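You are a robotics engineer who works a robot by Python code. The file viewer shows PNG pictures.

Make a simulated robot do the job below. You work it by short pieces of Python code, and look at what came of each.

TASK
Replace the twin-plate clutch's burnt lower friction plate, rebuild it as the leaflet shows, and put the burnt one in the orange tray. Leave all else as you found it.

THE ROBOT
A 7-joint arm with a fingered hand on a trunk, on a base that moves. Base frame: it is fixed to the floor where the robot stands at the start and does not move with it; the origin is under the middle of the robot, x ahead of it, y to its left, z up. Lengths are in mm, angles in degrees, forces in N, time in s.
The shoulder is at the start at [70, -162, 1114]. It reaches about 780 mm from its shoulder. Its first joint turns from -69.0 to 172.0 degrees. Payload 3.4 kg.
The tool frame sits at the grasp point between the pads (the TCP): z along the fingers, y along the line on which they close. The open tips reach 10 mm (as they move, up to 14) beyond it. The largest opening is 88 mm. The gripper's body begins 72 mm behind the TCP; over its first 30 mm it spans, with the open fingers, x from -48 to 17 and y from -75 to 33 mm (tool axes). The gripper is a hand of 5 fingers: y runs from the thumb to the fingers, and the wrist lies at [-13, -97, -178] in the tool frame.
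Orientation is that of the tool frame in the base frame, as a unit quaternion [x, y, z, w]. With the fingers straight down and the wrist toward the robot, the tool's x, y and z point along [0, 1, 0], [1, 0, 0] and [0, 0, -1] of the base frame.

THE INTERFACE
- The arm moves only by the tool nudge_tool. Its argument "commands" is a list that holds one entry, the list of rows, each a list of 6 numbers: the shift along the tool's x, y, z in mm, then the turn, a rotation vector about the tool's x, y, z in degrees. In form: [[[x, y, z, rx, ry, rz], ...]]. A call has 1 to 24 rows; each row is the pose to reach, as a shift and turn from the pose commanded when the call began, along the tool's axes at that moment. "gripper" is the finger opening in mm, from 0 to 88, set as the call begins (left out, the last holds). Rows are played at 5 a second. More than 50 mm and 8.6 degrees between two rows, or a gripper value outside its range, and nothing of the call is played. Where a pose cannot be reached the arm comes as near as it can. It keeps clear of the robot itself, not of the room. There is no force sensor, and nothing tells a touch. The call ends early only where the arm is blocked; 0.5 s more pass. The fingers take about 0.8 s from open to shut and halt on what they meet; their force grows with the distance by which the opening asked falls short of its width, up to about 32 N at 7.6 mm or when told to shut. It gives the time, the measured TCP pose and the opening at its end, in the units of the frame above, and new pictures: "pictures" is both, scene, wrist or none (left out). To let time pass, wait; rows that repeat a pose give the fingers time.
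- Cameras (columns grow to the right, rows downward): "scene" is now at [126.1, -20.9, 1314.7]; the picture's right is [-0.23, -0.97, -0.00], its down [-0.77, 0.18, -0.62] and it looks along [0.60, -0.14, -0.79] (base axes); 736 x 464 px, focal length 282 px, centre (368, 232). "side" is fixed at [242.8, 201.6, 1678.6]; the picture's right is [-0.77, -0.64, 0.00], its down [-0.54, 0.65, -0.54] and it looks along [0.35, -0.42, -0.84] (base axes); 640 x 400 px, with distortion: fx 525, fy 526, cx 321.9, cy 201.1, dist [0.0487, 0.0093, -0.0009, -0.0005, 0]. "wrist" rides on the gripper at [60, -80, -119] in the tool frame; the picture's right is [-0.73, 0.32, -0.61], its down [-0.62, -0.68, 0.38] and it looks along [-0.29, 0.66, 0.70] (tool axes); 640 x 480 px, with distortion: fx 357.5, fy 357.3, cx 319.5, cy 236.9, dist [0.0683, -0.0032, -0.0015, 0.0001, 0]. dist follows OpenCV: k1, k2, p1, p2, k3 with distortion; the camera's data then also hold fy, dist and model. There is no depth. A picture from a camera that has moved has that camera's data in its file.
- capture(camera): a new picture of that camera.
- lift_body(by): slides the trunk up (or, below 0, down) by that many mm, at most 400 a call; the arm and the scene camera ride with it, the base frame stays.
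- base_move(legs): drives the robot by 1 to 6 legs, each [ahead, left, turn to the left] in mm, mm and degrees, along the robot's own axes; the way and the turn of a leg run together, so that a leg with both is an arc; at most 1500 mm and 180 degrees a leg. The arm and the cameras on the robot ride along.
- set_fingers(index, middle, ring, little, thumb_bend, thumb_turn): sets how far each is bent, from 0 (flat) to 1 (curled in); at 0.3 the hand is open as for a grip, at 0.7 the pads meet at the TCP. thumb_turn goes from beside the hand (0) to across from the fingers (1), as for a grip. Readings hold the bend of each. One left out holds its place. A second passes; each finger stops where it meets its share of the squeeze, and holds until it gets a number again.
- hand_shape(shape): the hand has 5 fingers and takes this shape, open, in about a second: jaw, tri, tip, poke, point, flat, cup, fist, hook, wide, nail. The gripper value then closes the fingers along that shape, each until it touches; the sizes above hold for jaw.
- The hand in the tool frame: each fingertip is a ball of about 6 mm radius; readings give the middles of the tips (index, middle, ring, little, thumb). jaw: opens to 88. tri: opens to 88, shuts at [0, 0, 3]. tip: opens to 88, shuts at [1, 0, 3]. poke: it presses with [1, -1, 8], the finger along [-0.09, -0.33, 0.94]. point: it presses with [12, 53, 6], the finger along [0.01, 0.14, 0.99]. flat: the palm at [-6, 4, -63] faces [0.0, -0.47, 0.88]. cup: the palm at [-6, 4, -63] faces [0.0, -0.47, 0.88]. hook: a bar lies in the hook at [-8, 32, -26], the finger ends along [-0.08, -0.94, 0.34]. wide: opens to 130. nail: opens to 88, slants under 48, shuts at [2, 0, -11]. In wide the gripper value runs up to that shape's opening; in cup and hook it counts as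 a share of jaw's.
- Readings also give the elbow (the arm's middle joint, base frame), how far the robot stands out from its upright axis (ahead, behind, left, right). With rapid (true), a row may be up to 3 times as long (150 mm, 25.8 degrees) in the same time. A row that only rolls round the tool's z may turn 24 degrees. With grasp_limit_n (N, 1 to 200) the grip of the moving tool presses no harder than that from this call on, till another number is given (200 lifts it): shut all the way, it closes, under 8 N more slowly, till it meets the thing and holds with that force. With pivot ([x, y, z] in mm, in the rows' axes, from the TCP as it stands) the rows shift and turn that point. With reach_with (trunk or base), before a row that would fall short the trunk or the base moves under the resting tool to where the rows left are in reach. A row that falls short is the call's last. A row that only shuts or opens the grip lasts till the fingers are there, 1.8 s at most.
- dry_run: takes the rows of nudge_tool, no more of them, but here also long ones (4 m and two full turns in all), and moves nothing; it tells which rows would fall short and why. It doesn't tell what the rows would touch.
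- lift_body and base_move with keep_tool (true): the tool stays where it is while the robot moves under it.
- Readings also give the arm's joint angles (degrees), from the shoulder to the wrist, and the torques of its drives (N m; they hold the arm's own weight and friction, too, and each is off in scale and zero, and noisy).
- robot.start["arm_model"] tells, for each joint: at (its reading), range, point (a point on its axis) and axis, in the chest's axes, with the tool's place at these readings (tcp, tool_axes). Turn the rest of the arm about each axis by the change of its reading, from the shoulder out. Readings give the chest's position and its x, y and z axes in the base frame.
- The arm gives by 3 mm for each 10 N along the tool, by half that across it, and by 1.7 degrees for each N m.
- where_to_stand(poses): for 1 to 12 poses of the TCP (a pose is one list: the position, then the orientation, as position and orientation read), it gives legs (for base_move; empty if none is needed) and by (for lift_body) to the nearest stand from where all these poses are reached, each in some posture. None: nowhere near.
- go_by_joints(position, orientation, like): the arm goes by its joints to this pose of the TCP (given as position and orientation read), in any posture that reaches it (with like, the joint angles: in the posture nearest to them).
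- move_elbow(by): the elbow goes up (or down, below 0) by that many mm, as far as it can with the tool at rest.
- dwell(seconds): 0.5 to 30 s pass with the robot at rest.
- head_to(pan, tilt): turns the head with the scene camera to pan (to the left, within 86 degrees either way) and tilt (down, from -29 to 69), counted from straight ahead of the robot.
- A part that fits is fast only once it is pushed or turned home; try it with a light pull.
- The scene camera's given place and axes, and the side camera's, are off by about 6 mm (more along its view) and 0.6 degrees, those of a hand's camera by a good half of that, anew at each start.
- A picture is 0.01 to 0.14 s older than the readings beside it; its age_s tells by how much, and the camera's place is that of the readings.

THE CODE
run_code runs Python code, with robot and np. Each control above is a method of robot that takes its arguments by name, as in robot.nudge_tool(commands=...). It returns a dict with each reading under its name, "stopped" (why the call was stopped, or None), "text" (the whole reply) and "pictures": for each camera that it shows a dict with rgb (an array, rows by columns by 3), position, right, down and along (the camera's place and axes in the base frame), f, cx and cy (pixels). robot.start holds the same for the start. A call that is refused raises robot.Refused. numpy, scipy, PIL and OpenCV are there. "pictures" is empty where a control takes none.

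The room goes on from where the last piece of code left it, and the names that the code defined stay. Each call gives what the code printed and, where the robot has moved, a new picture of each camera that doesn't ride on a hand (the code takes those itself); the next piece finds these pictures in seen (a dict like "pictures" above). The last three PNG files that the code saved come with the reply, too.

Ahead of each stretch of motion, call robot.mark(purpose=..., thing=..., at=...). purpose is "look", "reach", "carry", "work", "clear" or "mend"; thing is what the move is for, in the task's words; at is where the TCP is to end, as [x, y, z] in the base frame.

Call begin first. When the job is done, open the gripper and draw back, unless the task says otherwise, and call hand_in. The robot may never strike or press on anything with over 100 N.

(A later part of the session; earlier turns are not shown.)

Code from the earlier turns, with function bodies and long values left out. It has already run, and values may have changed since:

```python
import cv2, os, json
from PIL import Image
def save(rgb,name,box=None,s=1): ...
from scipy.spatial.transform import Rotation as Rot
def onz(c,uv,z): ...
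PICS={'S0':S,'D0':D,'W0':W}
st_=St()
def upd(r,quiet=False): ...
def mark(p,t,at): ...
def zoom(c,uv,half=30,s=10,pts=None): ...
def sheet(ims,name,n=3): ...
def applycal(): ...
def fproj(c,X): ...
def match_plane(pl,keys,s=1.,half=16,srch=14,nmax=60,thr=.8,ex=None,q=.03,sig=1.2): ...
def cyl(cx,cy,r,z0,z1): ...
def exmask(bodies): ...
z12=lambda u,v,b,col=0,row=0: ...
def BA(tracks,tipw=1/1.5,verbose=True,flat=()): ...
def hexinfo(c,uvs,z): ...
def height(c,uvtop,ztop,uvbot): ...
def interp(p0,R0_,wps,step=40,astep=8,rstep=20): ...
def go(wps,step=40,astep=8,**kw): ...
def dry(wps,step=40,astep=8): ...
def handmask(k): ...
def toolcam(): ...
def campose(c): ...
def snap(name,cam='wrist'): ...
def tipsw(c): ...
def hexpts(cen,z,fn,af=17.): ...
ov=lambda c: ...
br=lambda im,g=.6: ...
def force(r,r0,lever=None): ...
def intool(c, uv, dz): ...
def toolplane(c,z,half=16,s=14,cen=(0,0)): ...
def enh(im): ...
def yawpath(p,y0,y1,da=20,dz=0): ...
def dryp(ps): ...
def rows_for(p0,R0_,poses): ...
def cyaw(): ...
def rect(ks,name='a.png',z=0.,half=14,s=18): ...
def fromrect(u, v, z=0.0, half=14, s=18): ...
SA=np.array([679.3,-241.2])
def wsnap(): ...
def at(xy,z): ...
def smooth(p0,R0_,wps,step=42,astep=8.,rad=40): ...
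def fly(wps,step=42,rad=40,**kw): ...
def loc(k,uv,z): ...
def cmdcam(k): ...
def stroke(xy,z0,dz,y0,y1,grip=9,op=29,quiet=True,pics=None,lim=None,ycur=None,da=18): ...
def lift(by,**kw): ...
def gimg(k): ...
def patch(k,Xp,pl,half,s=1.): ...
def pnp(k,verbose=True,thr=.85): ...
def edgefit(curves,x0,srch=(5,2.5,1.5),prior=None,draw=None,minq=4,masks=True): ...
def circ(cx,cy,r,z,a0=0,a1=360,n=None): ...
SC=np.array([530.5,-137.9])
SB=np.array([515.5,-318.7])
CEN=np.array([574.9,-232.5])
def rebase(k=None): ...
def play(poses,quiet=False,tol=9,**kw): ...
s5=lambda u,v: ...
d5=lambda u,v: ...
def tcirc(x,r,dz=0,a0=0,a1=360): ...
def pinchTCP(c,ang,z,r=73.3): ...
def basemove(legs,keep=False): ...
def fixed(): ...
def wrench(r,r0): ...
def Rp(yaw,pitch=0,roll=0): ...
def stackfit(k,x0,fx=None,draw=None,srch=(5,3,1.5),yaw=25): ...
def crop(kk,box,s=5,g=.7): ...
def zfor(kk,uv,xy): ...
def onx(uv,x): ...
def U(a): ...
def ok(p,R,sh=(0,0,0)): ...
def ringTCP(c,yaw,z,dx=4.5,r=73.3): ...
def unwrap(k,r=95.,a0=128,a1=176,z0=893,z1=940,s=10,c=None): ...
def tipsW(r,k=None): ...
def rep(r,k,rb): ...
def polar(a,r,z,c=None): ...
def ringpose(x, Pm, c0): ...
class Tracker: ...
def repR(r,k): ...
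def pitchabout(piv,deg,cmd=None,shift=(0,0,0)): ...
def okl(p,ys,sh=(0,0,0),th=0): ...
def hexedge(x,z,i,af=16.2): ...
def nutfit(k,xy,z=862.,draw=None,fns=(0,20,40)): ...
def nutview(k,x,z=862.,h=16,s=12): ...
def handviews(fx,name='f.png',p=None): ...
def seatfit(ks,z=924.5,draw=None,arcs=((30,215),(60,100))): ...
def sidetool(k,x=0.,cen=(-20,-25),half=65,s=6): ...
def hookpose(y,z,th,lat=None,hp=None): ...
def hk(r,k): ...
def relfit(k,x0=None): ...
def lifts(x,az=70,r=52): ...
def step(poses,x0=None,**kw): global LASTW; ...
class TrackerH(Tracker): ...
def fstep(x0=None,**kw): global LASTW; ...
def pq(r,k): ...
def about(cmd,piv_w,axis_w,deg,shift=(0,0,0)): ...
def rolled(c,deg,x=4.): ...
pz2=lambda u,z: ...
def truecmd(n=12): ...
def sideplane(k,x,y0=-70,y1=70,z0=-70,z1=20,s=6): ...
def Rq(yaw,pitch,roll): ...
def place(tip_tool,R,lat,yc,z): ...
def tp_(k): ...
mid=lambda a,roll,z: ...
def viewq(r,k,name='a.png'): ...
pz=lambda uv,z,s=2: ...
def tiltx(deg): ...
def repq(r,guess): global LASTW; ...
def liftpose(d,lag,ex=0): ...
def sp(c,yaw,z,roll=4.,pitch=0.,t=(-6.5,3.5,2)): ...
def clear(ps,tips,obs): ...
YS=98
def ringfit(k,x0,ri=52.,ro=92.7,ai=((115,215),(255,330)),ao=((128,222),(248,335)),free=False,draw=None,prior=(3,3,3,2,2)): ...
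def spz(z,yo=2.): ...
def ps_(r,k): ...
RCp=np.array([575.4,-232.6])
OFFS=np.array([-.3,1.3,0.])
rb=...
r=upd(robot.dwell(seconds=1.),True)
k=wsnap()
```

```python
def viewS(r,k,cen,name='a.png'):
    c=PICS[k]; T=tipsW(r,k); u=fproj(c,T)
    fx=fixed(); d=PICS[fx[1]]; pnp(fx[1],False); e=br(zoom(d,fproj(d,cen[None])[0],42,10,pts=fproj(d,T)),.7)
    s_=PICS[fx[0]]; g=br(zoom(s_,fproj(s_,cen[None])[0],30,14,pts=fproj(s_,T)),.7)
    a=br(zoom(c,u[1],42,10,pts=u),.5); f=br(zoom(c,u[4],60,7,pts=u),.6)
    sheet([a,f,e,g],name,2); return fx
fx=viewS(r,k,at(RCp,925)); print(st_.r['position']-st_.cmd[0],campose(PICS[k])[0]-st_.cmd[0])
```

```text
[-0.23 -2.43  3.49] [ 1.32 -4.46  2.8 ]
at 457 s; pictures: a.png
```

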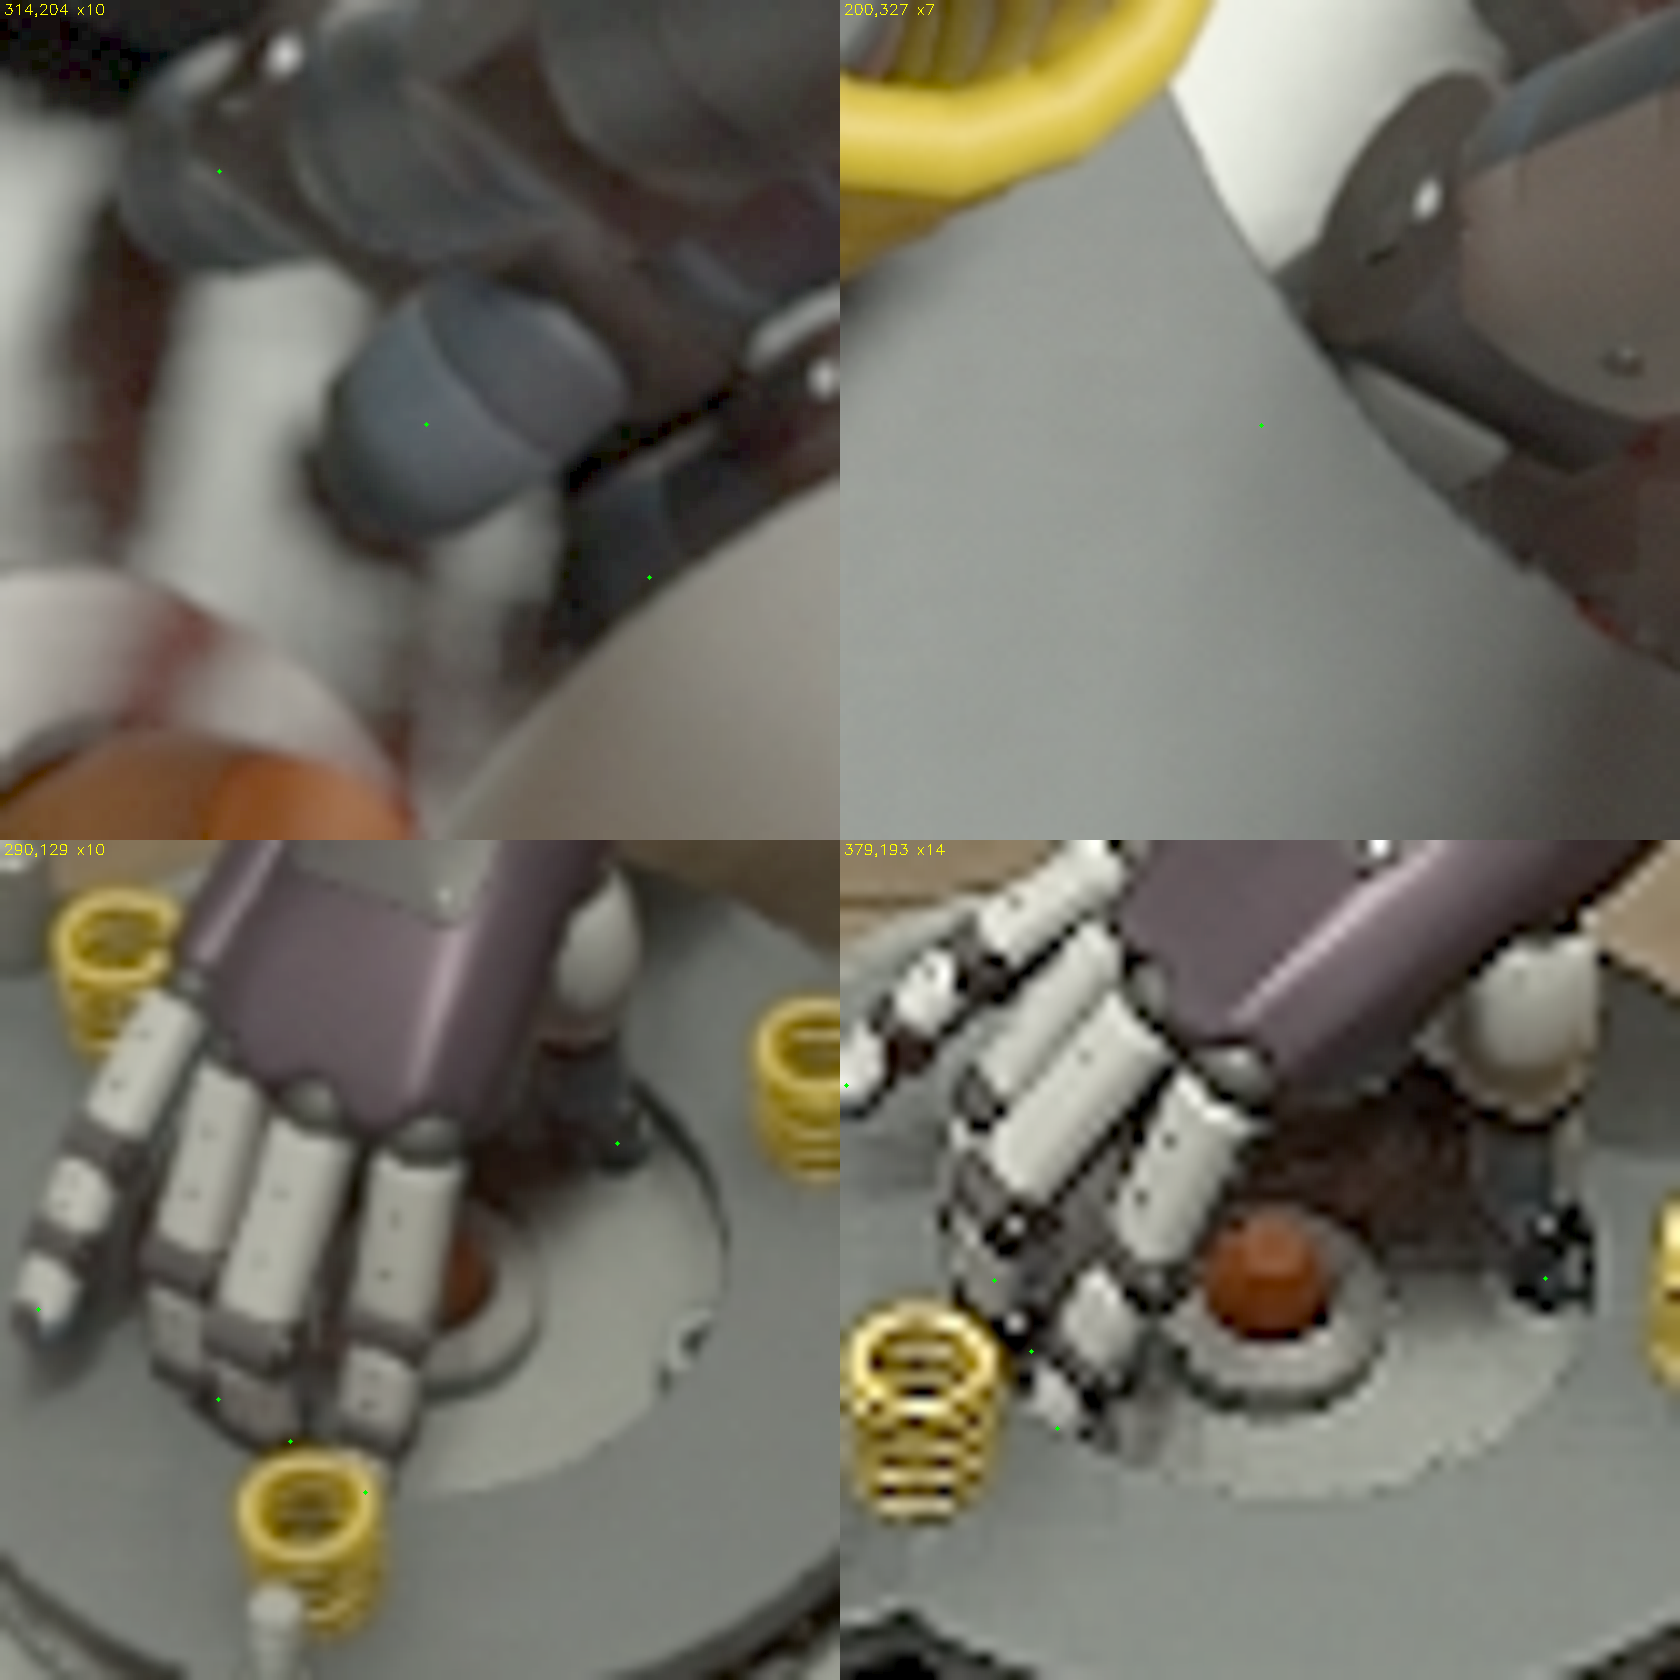

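```python
r=upd(robot.set_fingers(thumb_turn=1.),True); k=wsnap(); pnp(k,False); ps_(r,k)
def spw(z,yo,pitch,roll=6.,xo=-6.): p_,R_=sp(RCp,YS,z,roll,pitch,t=(xo,yo,2.5)); return (p_+OFFS,R_)
r=go([spw(915.5,13.,3.)],step=4,quiet=True,tol=15); k=wsnap(); pnp(k,False); ps_(r,k)
print(ringfit(k,[575.6,-233.3,931.,-1.9,3.8],ro=95,prior=(3,3,3,2,2))); fx=viewS(r,k,at(RCp,925))
```

```text
W205 lag [-1.3  4.8 -3.5] F [-2.3  9.4 -9. ] | i,m,r,t x [ 11.4  -2.6 -17.3  11.4] y [ 44.8  41.4  41.4 -46.9] z [922.2 918.7 919.9 917.2] t 458.3
    tips [[5.5, 52.2, 1.2], [-8.8, 49.1, 3.2], [-23.4, 49.4, 0.5], [3.1, -39.5, 4.8]] [0.28, 0.31, 0.31, 0.0, 0.32, 0.96]
W206 lag [-0.4 -3.8 -3.4] F [-4.6  0.8 -5.6] | i,m,r,t x [ 16.   -3.6 -18.2  11.2] y [ 45.9  45.4  44.  -45.3] z [923.  919.4 920.3 919.1] t 459.4
    tips [[9.7, 54.9, -0.4], [-10.1, 54.5, 1.2], [-24.5, 52.9, -1.2], [4.8, -36.2, 4.8]] [0.26, 0.27, 0.28, 0.0, 0.32, 0.96]
(array([ 574.84, -229.19,  931.69,   -3.21,    3.31]), '14:0.24 3:0.12 16:0.26 2:0.16')
at 459 s; pictures: scene, side, a.png
```

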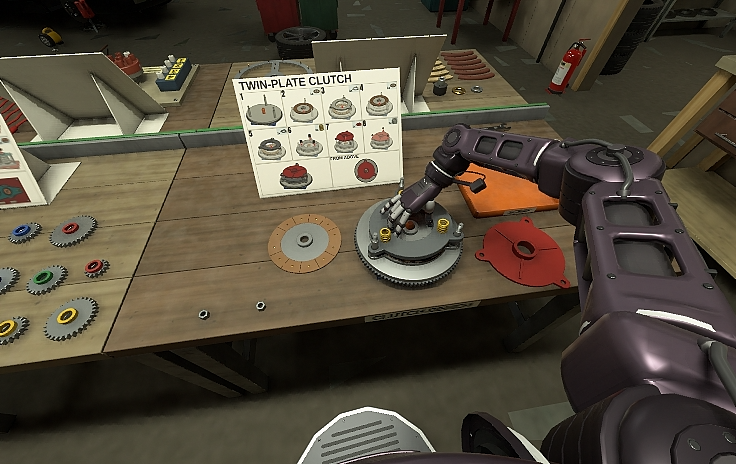

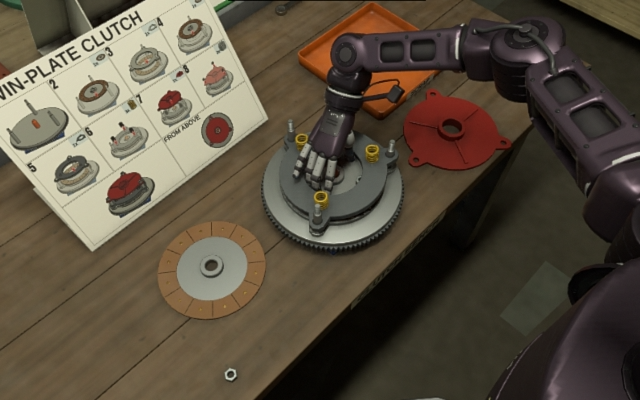

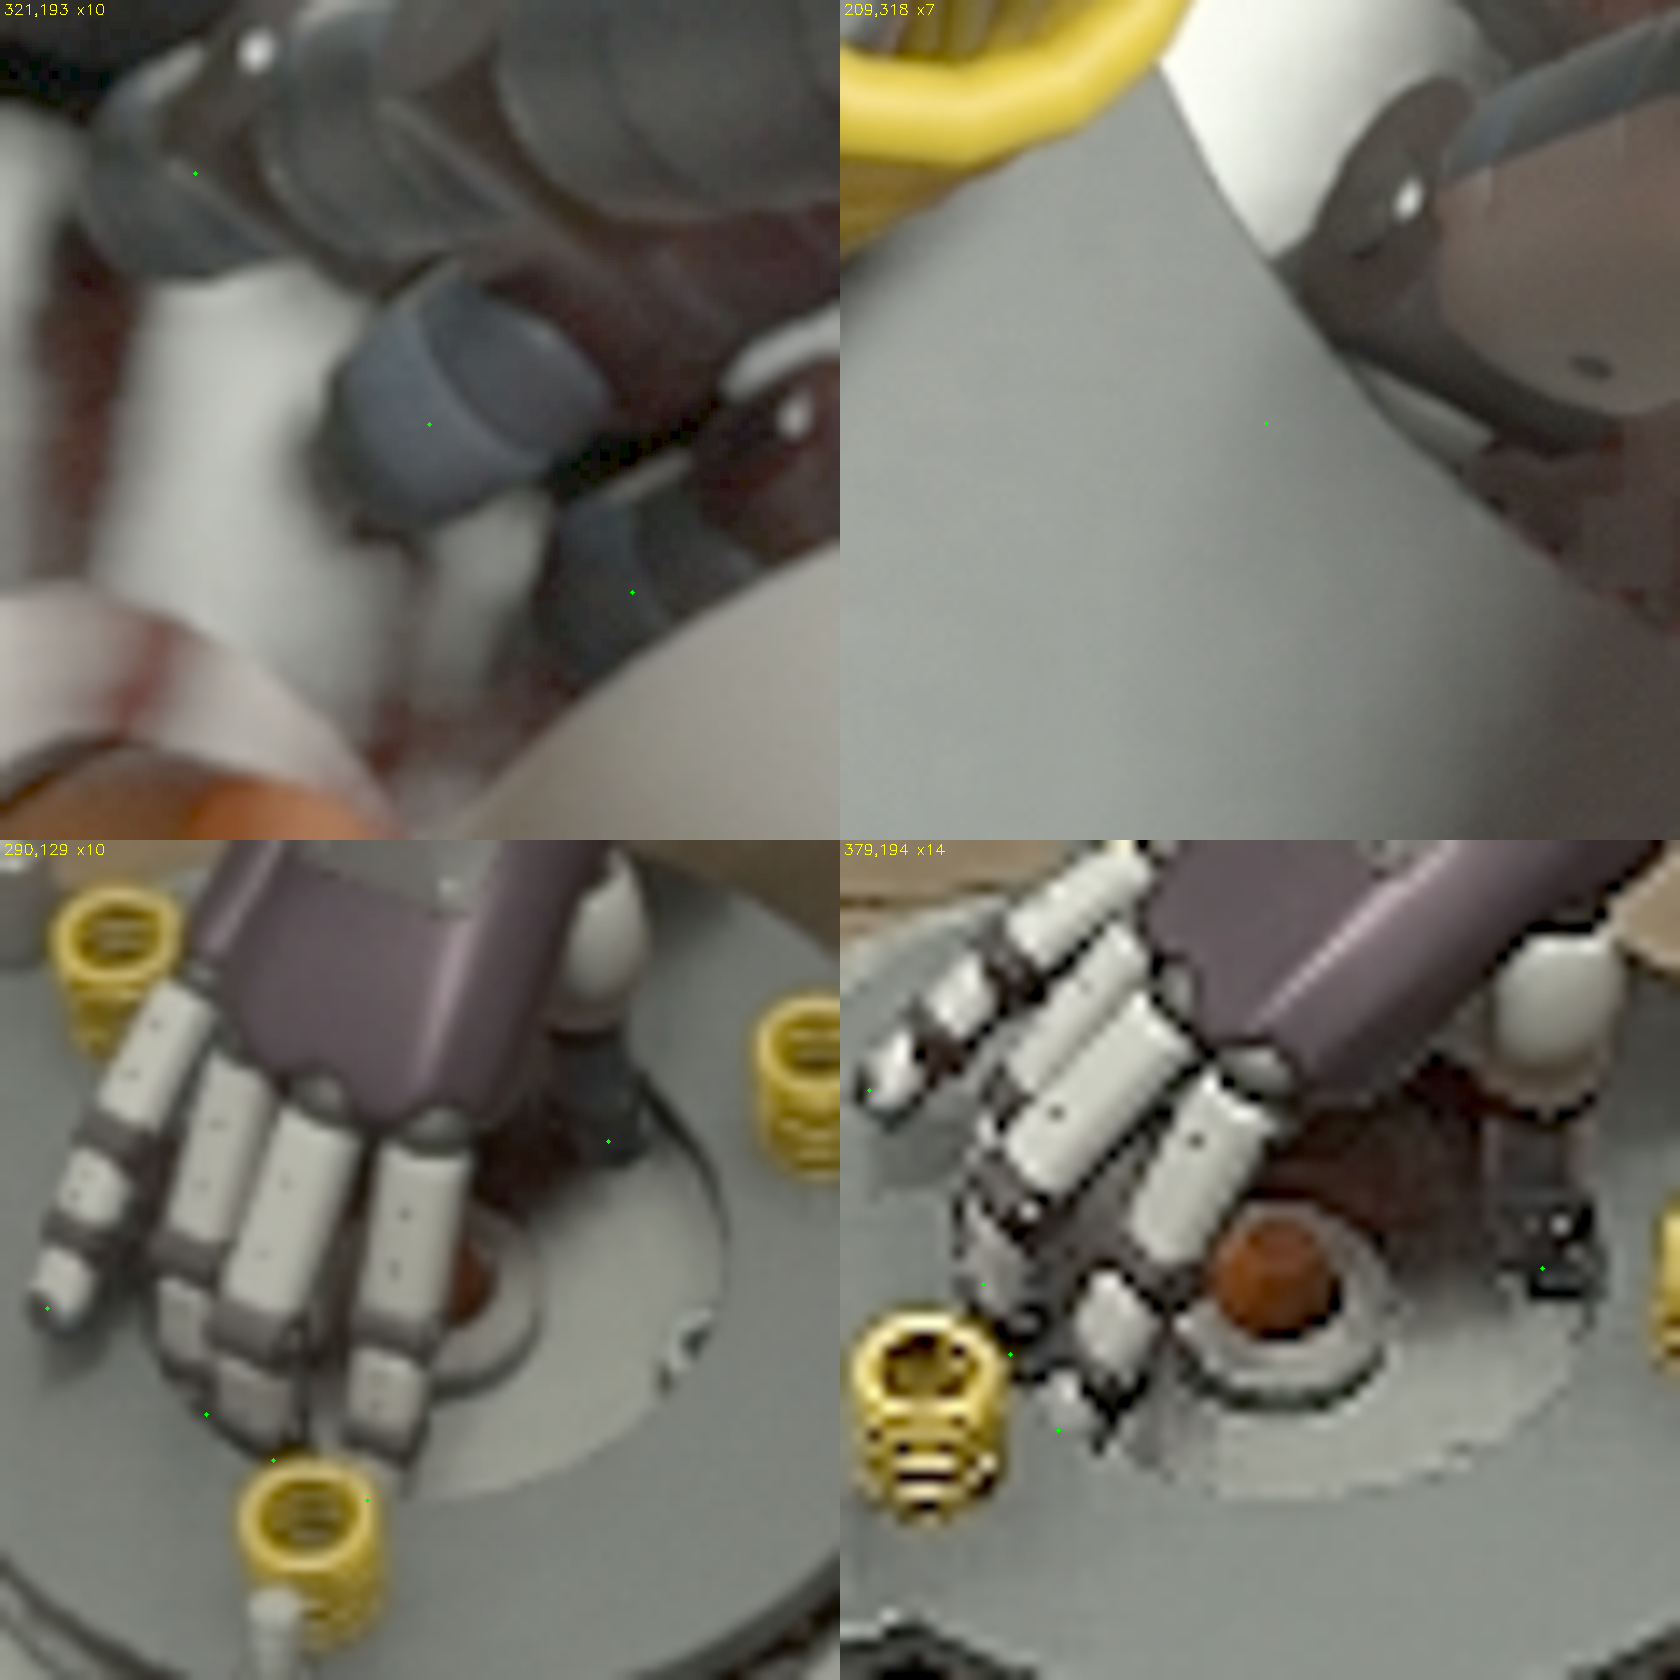

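```python
def worldfit(k,verbose=True):
    # camera pose from the fixed clutch parts plus the map points
    c=PICS[k]; base=dict(position=c['position'].copy(),right=c['right'].copy(),down=c['down'].copy(),along=c['along'].copy()); c0=at(CEN,930)
    mv=lambda x,P:ringpose(x,P,c0)
    cur=[(k,lambda x:mv(x,circ(CEN[0],CEN[1],20,920.0,20,120,14))),(k,lambda x:mv(x,circ(CEN[0],CEN[1],20,912.3,150,240,12)))]
    return cur
c=PICS[k]; kref=k; im=br(cv2.resize(c['rgb'],None,fx=2,fy=2,interpolation=cv2.INTER_CUBIC),.7).copy()
xr,info=ringfit(k,[575.6,-231,931.,-3,3.5],ro=95,prior=(3,3,3,2,2)); print(xr,info)
for P_,col in ((tcirc(xr,52,0),(0,255,0)),(tcirc(xr,95,0),(0,255,0)),(tcirc(xr,52,-12),(0,255,255)),(np.array([at(CEN,920.5)+20*U(a) for a in range(0,360,15)]+[at(SB,975.5)+4.3*U(a) for a in range(0,360,45)]+[at(SC,975.5),at(SA,975.5),[483.5,122.6,862],[493,241,862]]),(255,0,0))):
    for u in fproj(c,P_): cv2.circle(im,(int(u[0]*2+.5),int(u[1]*2+.5)),2,col,-1)
Image.fromarray(im).save('a.png')
```

```text
[ 574.83 -229.18  931.65   -3.21    3.34] 14:0.24 3:0.11 16:0.26 2:0.15
at 459 s; pictures: a.png
```

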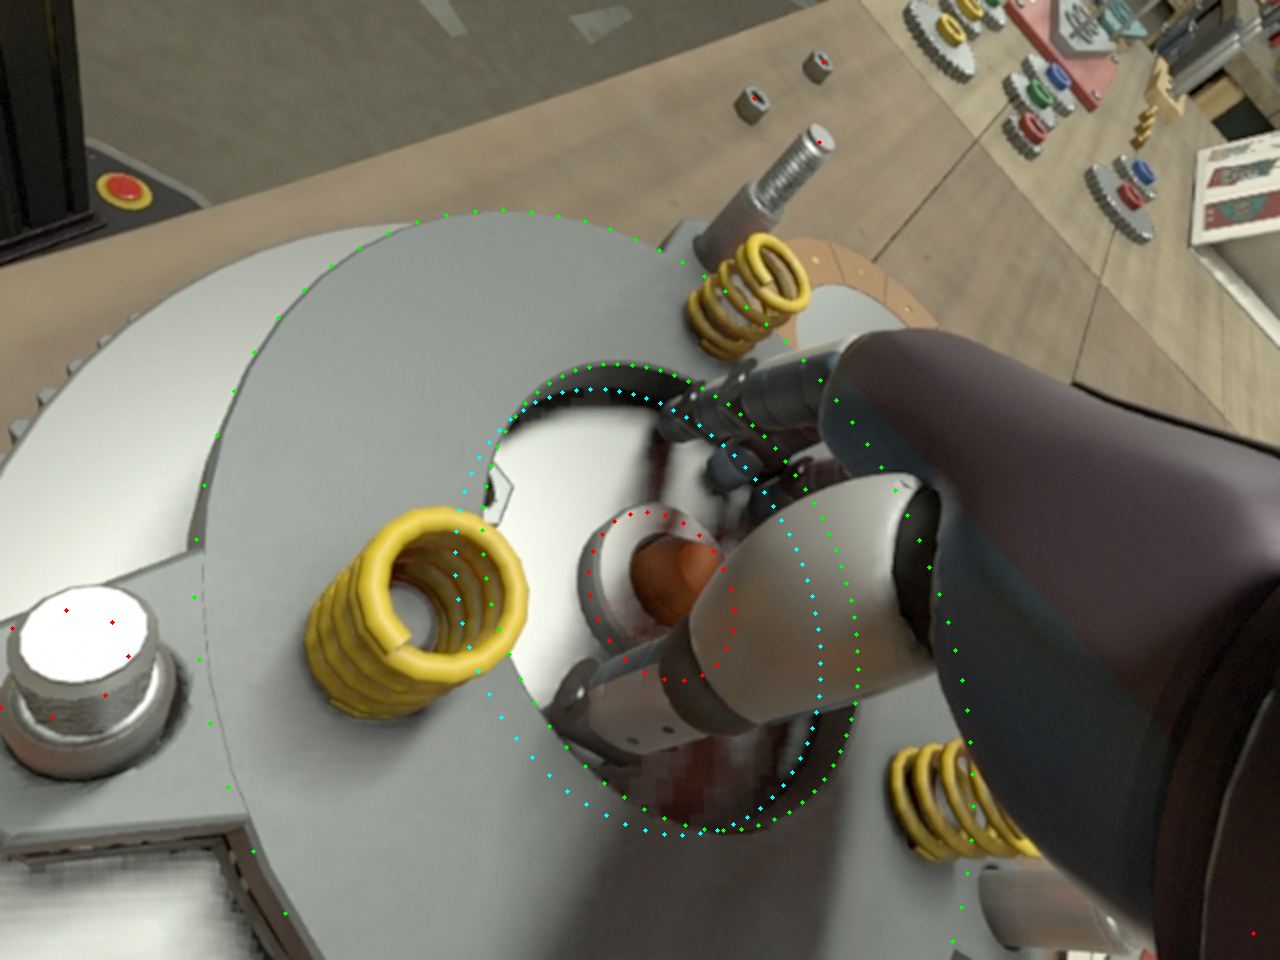

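```python
def movecam(c,x,c0):
    Rw=Rot.from_rotvec(np.radians(x[3:])).as_matrix(); c['position']=Rw.T@(c['position']-c0-x[:3])+c0
    for n in ('right','down','along'): c[n]=Rw.T@c[n]
def studfix(k,uvB,verbose=True):
    c=PICS[k]; X=onz(c,np.array(uvB,float),975.5); return X[:2]-SB[:2]
c=PICS[k]
# bright stud top -> centre
def brightblob(k,X,half=45):
    c=PICS[k]; u=fproj(c,X[None])[0].round().astype(int); x0,y0=max(u[0]-half,0),max(u[1]-half,0); g=c['rgb'][y0:u[1]+half,x0:u[0]+half].min(2)
    n,lab,stt,cen=cv2.connectedComponentsWithStats((g>235).astype('u1')); i=1+stt[1:,4].argmax(); return cen[i]+[x0,y0],stt[i,4]
for kk in ['W198','W200','W202','W204','W206']:
    try:
        uv,ar=brightblob(kk,at(SB,975.5)); print(kk,uv,ar,studfix(kk,uv),campose(PICS[kk])[0]-PICS[kk]['tp'], edgefit([(kk,lambda x:circ(x[0],x[1],19.8,920.3,20,140,14))],CEN[:2],srch=(5,3,1.5),prior=[3,3],masks=False))
    except Exception as e: print(kk,e)
print(CEN,SB)
```

```text
W198 [ 35.01 374.19] 1445 [-0.15 -0.39] [ 0.79 -2.19 -0.21] (array([ 574.67, -232.76]), '12:0.17')
W200 [ 10.58 379.49] 865 [0.78 1.11] [ 1.2  -1.46 -0.32] (array([ 574.06, -233.13]), '13:0.29')
W202 [ 14.85 353.24] 1491 [0.12 0.87] [-0.53 -2.89 -1.3 ] (array([ 574.27, -232.85]), '10:0.18')
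W204 [ 23.83 318.51] 2207 [ 0.41 -0.07] [ 1.54 -2.02 -0.69] (array([ 574.92, -232.75]), '9:0.24')
W206 [ 41.42 316.58] 2219 [-0.71  2.46] [-0.39  1.72  0.09] (array([ 574.09, -229.16]), '8:0.30')
[ 574.9 -232.5] [ 515.5 -318.7]
at 459 s; pictures: none, as the robot has not moved
```

```python
c=PICS[kref]; movecam(c,np.array([-.75,2.9,0,0,0,0]),at(CEN,930))
XR0,info=ringfit(kref,[575.6,-232,931.,-3,3.5],ro=95,prior=(3,3,3,2,2)); print(XR0,info)
pz=lambda uv,z,s=2:onz(c,np.array(uv,float)/s,z)
ptsW=[pz(u,975.5) for u in [(83,588),(145,625),(22,650),(90,682),(818,138)]]+[pz(u,862) for u in [(753,98),(820,62)]]+[pz(u,920.5) for u in [(600,530),(630,508),(665,505),(590,590)]]+[pz(u,858) for u in [(950,30),(1035,128),(1040,92),(1058,72),(1130,192),(1142,170)]]+[pz(u,853.5) for u in [(815,258),(860,272),(905,308)]]+[pz(u,893) for u in [(45,395),(100,340),(20,428),(180,285),(280,240)]]
Rr0=Rot.from_rotvec(np.radians([XR0[3],XR0[4],0])).as_matrix(); rp=lambda a,rr,dz=0:XR0[:3]+Rr0@np.array([rr*np.cos(np.radians(a)),rr*np.sin(np.radians(a)),dz])
ptsR=[rp(a,95) for a in (130,145,160,175,190,205,220)]+[rp(a,52) for a in (130,145,160,175,190,250,300,315,330,345)]+[pz(u,932) for u in [(243,820),(120,830),(663,252),(205,550)]]+[rp(115.2,72,27)+9.5*U(b) for b in range(0,360,90)]+[rp(235.2,72,28)+9.5*U(b) for b in range(0,360,60)]+[rp(-4.8,72,z)+10*U(170) for z in (4,12,20)]
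TW=Tracker(kref,ptsW,at(RCp,925)); TR=Tracker(kref,ptsR,XR0[:3])
def reps(r,guess=(np.zeros(6),)):
    k=wsnap(); c=PICS[k]; p,R=campose(c); pr,Rr_=PICS[kref]['tp'],PICS[kref]['tR']; pc,Rc_=campose(PICS[kref])
    Q=Rc_@Rr_.T; movecam_=None
    c['position']=Q@(c['position']-pr)+pc
    for n in ('right','down','along'): c[n]=Q@c[n]
    xw,ew=TW.fit(k,np.zeros(6)); movecam(c,TW.x,TW.c0)
    e,x,TR.x=min((TR.fit(k,g)[::-1]+(TR.x.copy(),) for g in guess),key=lambda t:t[0]); ps_(r,k)
    G=lambda a,rr=52:round(float(ringpose(TR.x,rp(a,rr,-12)[None],TR.c0)[0][2]-912.3),1)
    T=tipsW(r,k); Rx=Rot.from_rotvec(np.radians(TR.x[3:])).as_matrix(); Tl=((T-TR.c0-TR.x[:3])@Rx)@Rr0
    print('    ring',x,e,ew,'gap fingers',G(YS),'thumb',G(YS+180),'+x',G(YS+90),'-x',G(YS-90),'| tips: above bottom',np.round(Tl[[0,1,2,4],2]+12,1),'rho',np.round(np.linalg.norm(Tl[[0,1,2,4],:2],axis=1),1)); return k
k=reps(r)
r=go([spw(919,13.,2.)],step=2,quiet=True,tol=15); k=reps(r)
r=go([spw(923,13.,.5)],step=2,quiet=True,tol=15); k=reps(r,(np.zeros(6),np.r_[0,0,1,1,0,0]))
fx=viewS(r,k,at(RCp,925))
```

```text
[ 575.58 -232.09  931.64   -3.23    3.37] 14:0.24 4:0.13 15:0.21 2:0.12
W207 lag [-0.4 -3.8 -3.4] F [-4.6  0.8 -5.6] | i,m,r,t x [ 16.   -3.6 -18.2  11.2] y [ 45.9  45.4  43.9 -45.3] z [923.  919.4 920.3 919.1] t 459.4
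    tips [[9.7, 54.9, -0.4], [-10.1, 54.5, 1.2], [-24.5, 52.9, -1.2], [4.8, -36.2, 4.8]] [0.26, 0.27, 0.28, 0.0, 0.32, 0.96]
    ring [-0. -0. -0.  0.  0.  0.] 0.014 0.014 gap fingers 4.9 thumb 9.9 +x 10.8 -x 3.9 | tips: above bottom [ 4.5  2.2  3.9 -3.4] rho [48.4 45.7 47.6 46.3]
W208 lag [-0.5 -3.7 -0.2] F [-0.6 -2.3  0.5] | i,m,r,t x [ 15.   -3.2 -17.1  12. ] y [ 46.   46.9  44.  -44.8] z [923.3 920.1 920.7 919.3] t 460.0
    tips [[8.3, 55.3, -0.3], [-10.1, 56.0, 0.9], [-23.9, 53.0, -1.1], [5.8, -35.4, 4.6]] [0.26, 0.26, 0.28, 0.0, 0.32, 0.96]
    ring [-0.02  0.15 -0.1   0.05 -0.02 -0.06] 0.061 0.062 gap fingers 4.8 thumb 9.7 +x 10.7 -x 3.9 | tips: above bottom [ 4.9  2.9  4.3 -3.1] rho [48.1 46.9 47.2 46.2]
W209 lag [ 0.1 -1.9  2.9] F [ 1.  -1.9  6.7] | i,m,r,t x [ 14.5  -3.9 -20.1  11.9] y [ 45.1  45.8  42.4 -45.7] z [925.3 920.7 921.3 917.9] t 460.8
    tips [[8.7, 56.2, -1.1], [-10.0, 56.8, 1.5], [-26.0, 53.4, -0.9], [5.8, -34.6, 6.2]] [0.25, 0.25, 0.28, 0.0, 0.32, 0.97]
    ring [ 0.38 -0.45 -0.65  1.35  0.87  0.12] 0.059 0.078 gap fingers 5.6 thumb 7.9 +x 10.8 -x 2.7 | tips: above bottom [ 6.2  3.   4.8 -3. ] rho [47.5 46.2 47.2 46.8]
at 461 s; pictures: scene, side, a.png
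```

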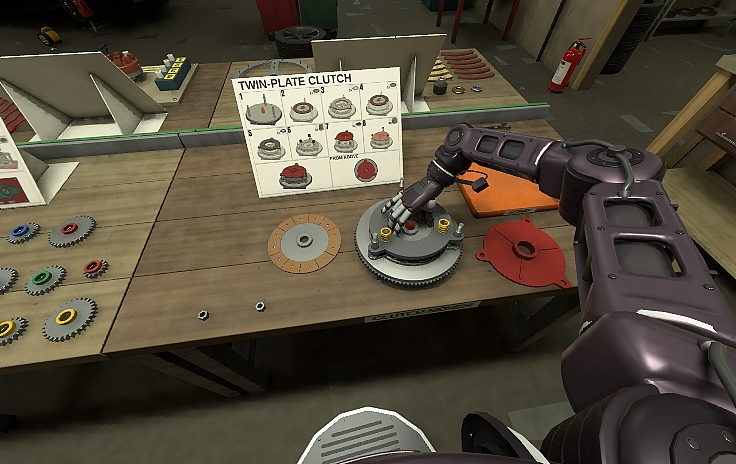

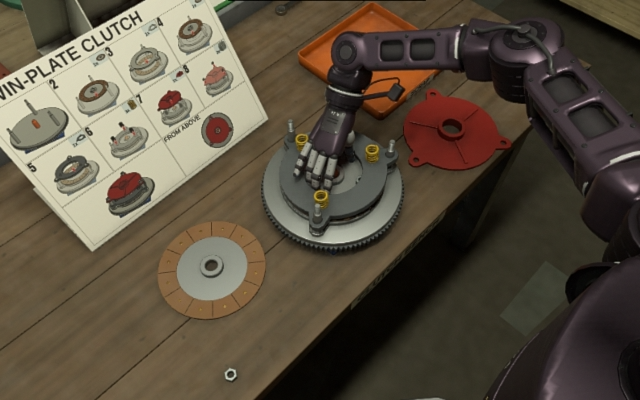

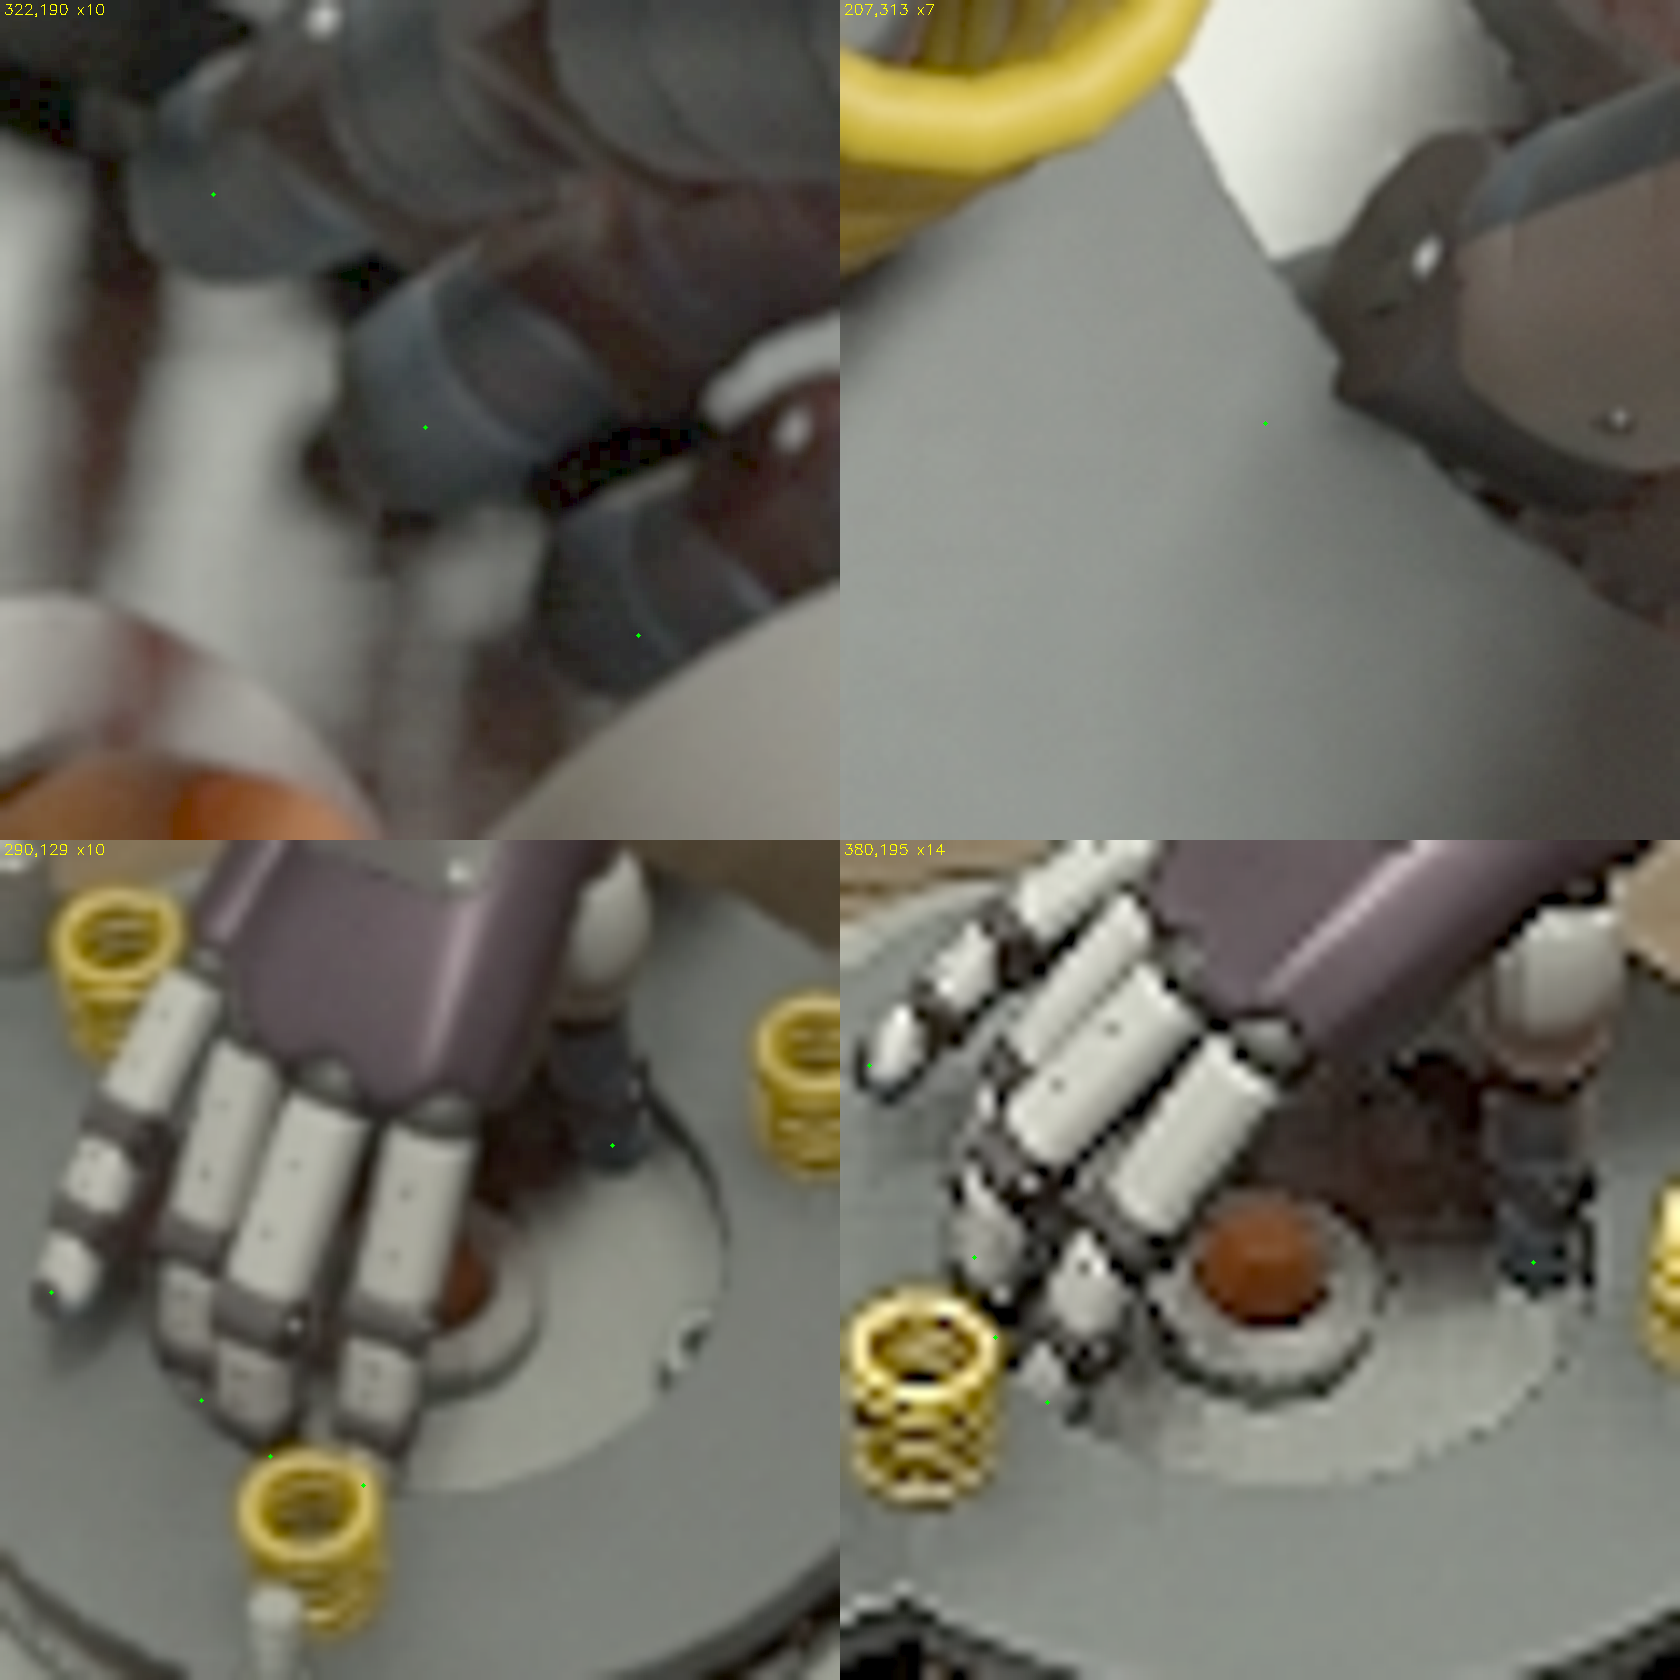

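```python
for z in (926.5,930):
    r=go([spw(z,12.,1.2)],step=2,quiet=True,tol=15); k=reps(r,(TR.x.copy(),TR.x+[0,0,1.5,0,-1,0]))
fx=viewS(r,k,at(RCp,925))
```

```text
W210 lag [-1.2  1.1  5.2] F [-1.9  3.3 10.5] | i,m,r,t x [ 11.1  -2.4 -16.5  11. ] y [ 46.6  47.6  44.5 -42.5] z [926.3 923.  924.  919.6] t 461.7
    tips [[5.3, 59.5, -2.4], [-8.4, 60.8, -0.6], [-22.4, 57.9, -3.1], [3.0, -29.4, 6.1]] [0.22, 0.22, 0.23, 0.0, 0.34, 0.99]
    ring [ 0.24  0.12 -0.56  2.04  1.    0.3 ] 0.086 0.076 gap fingers 6.3 thumb 7.3 +x 10.9 -x 2.7 | tips: above bottom [ 6.8  4.6  6.6 -0.8] rho [47.4 47.2 47.  44.2]
W211 lag [-2.5  5.7  1.4] F [-2.9  3.7 13. ] | i,m,r,t x [ 12.6  -0.9 -16.3  12.2] y [ 42.   43.   39.7 -47.2] z [933.  929.7 930.5 927.2] t 462.2
    tips [[5.3, 59.5, -2.4], [-8.4, 60.8, -0.6], [-23.7, 57.6, -2.9], [3.0, -29.4, 6.1]] [0.22, 0.22, 0.23, 0.0, 0.34, 0.99]
    ring [-0.77 -4.68  5.81  1.67  0.67  0.31] 0.09 0.231 gap fingers 12.3 thumb 14.1 +x 17.0 -x 9.4 | tips: above bottom [7.5 5.2 7.1 0.2] rho [47.4 47.2 47.4 44.1]
at 462 s; pictures: scene, side, a.png
```

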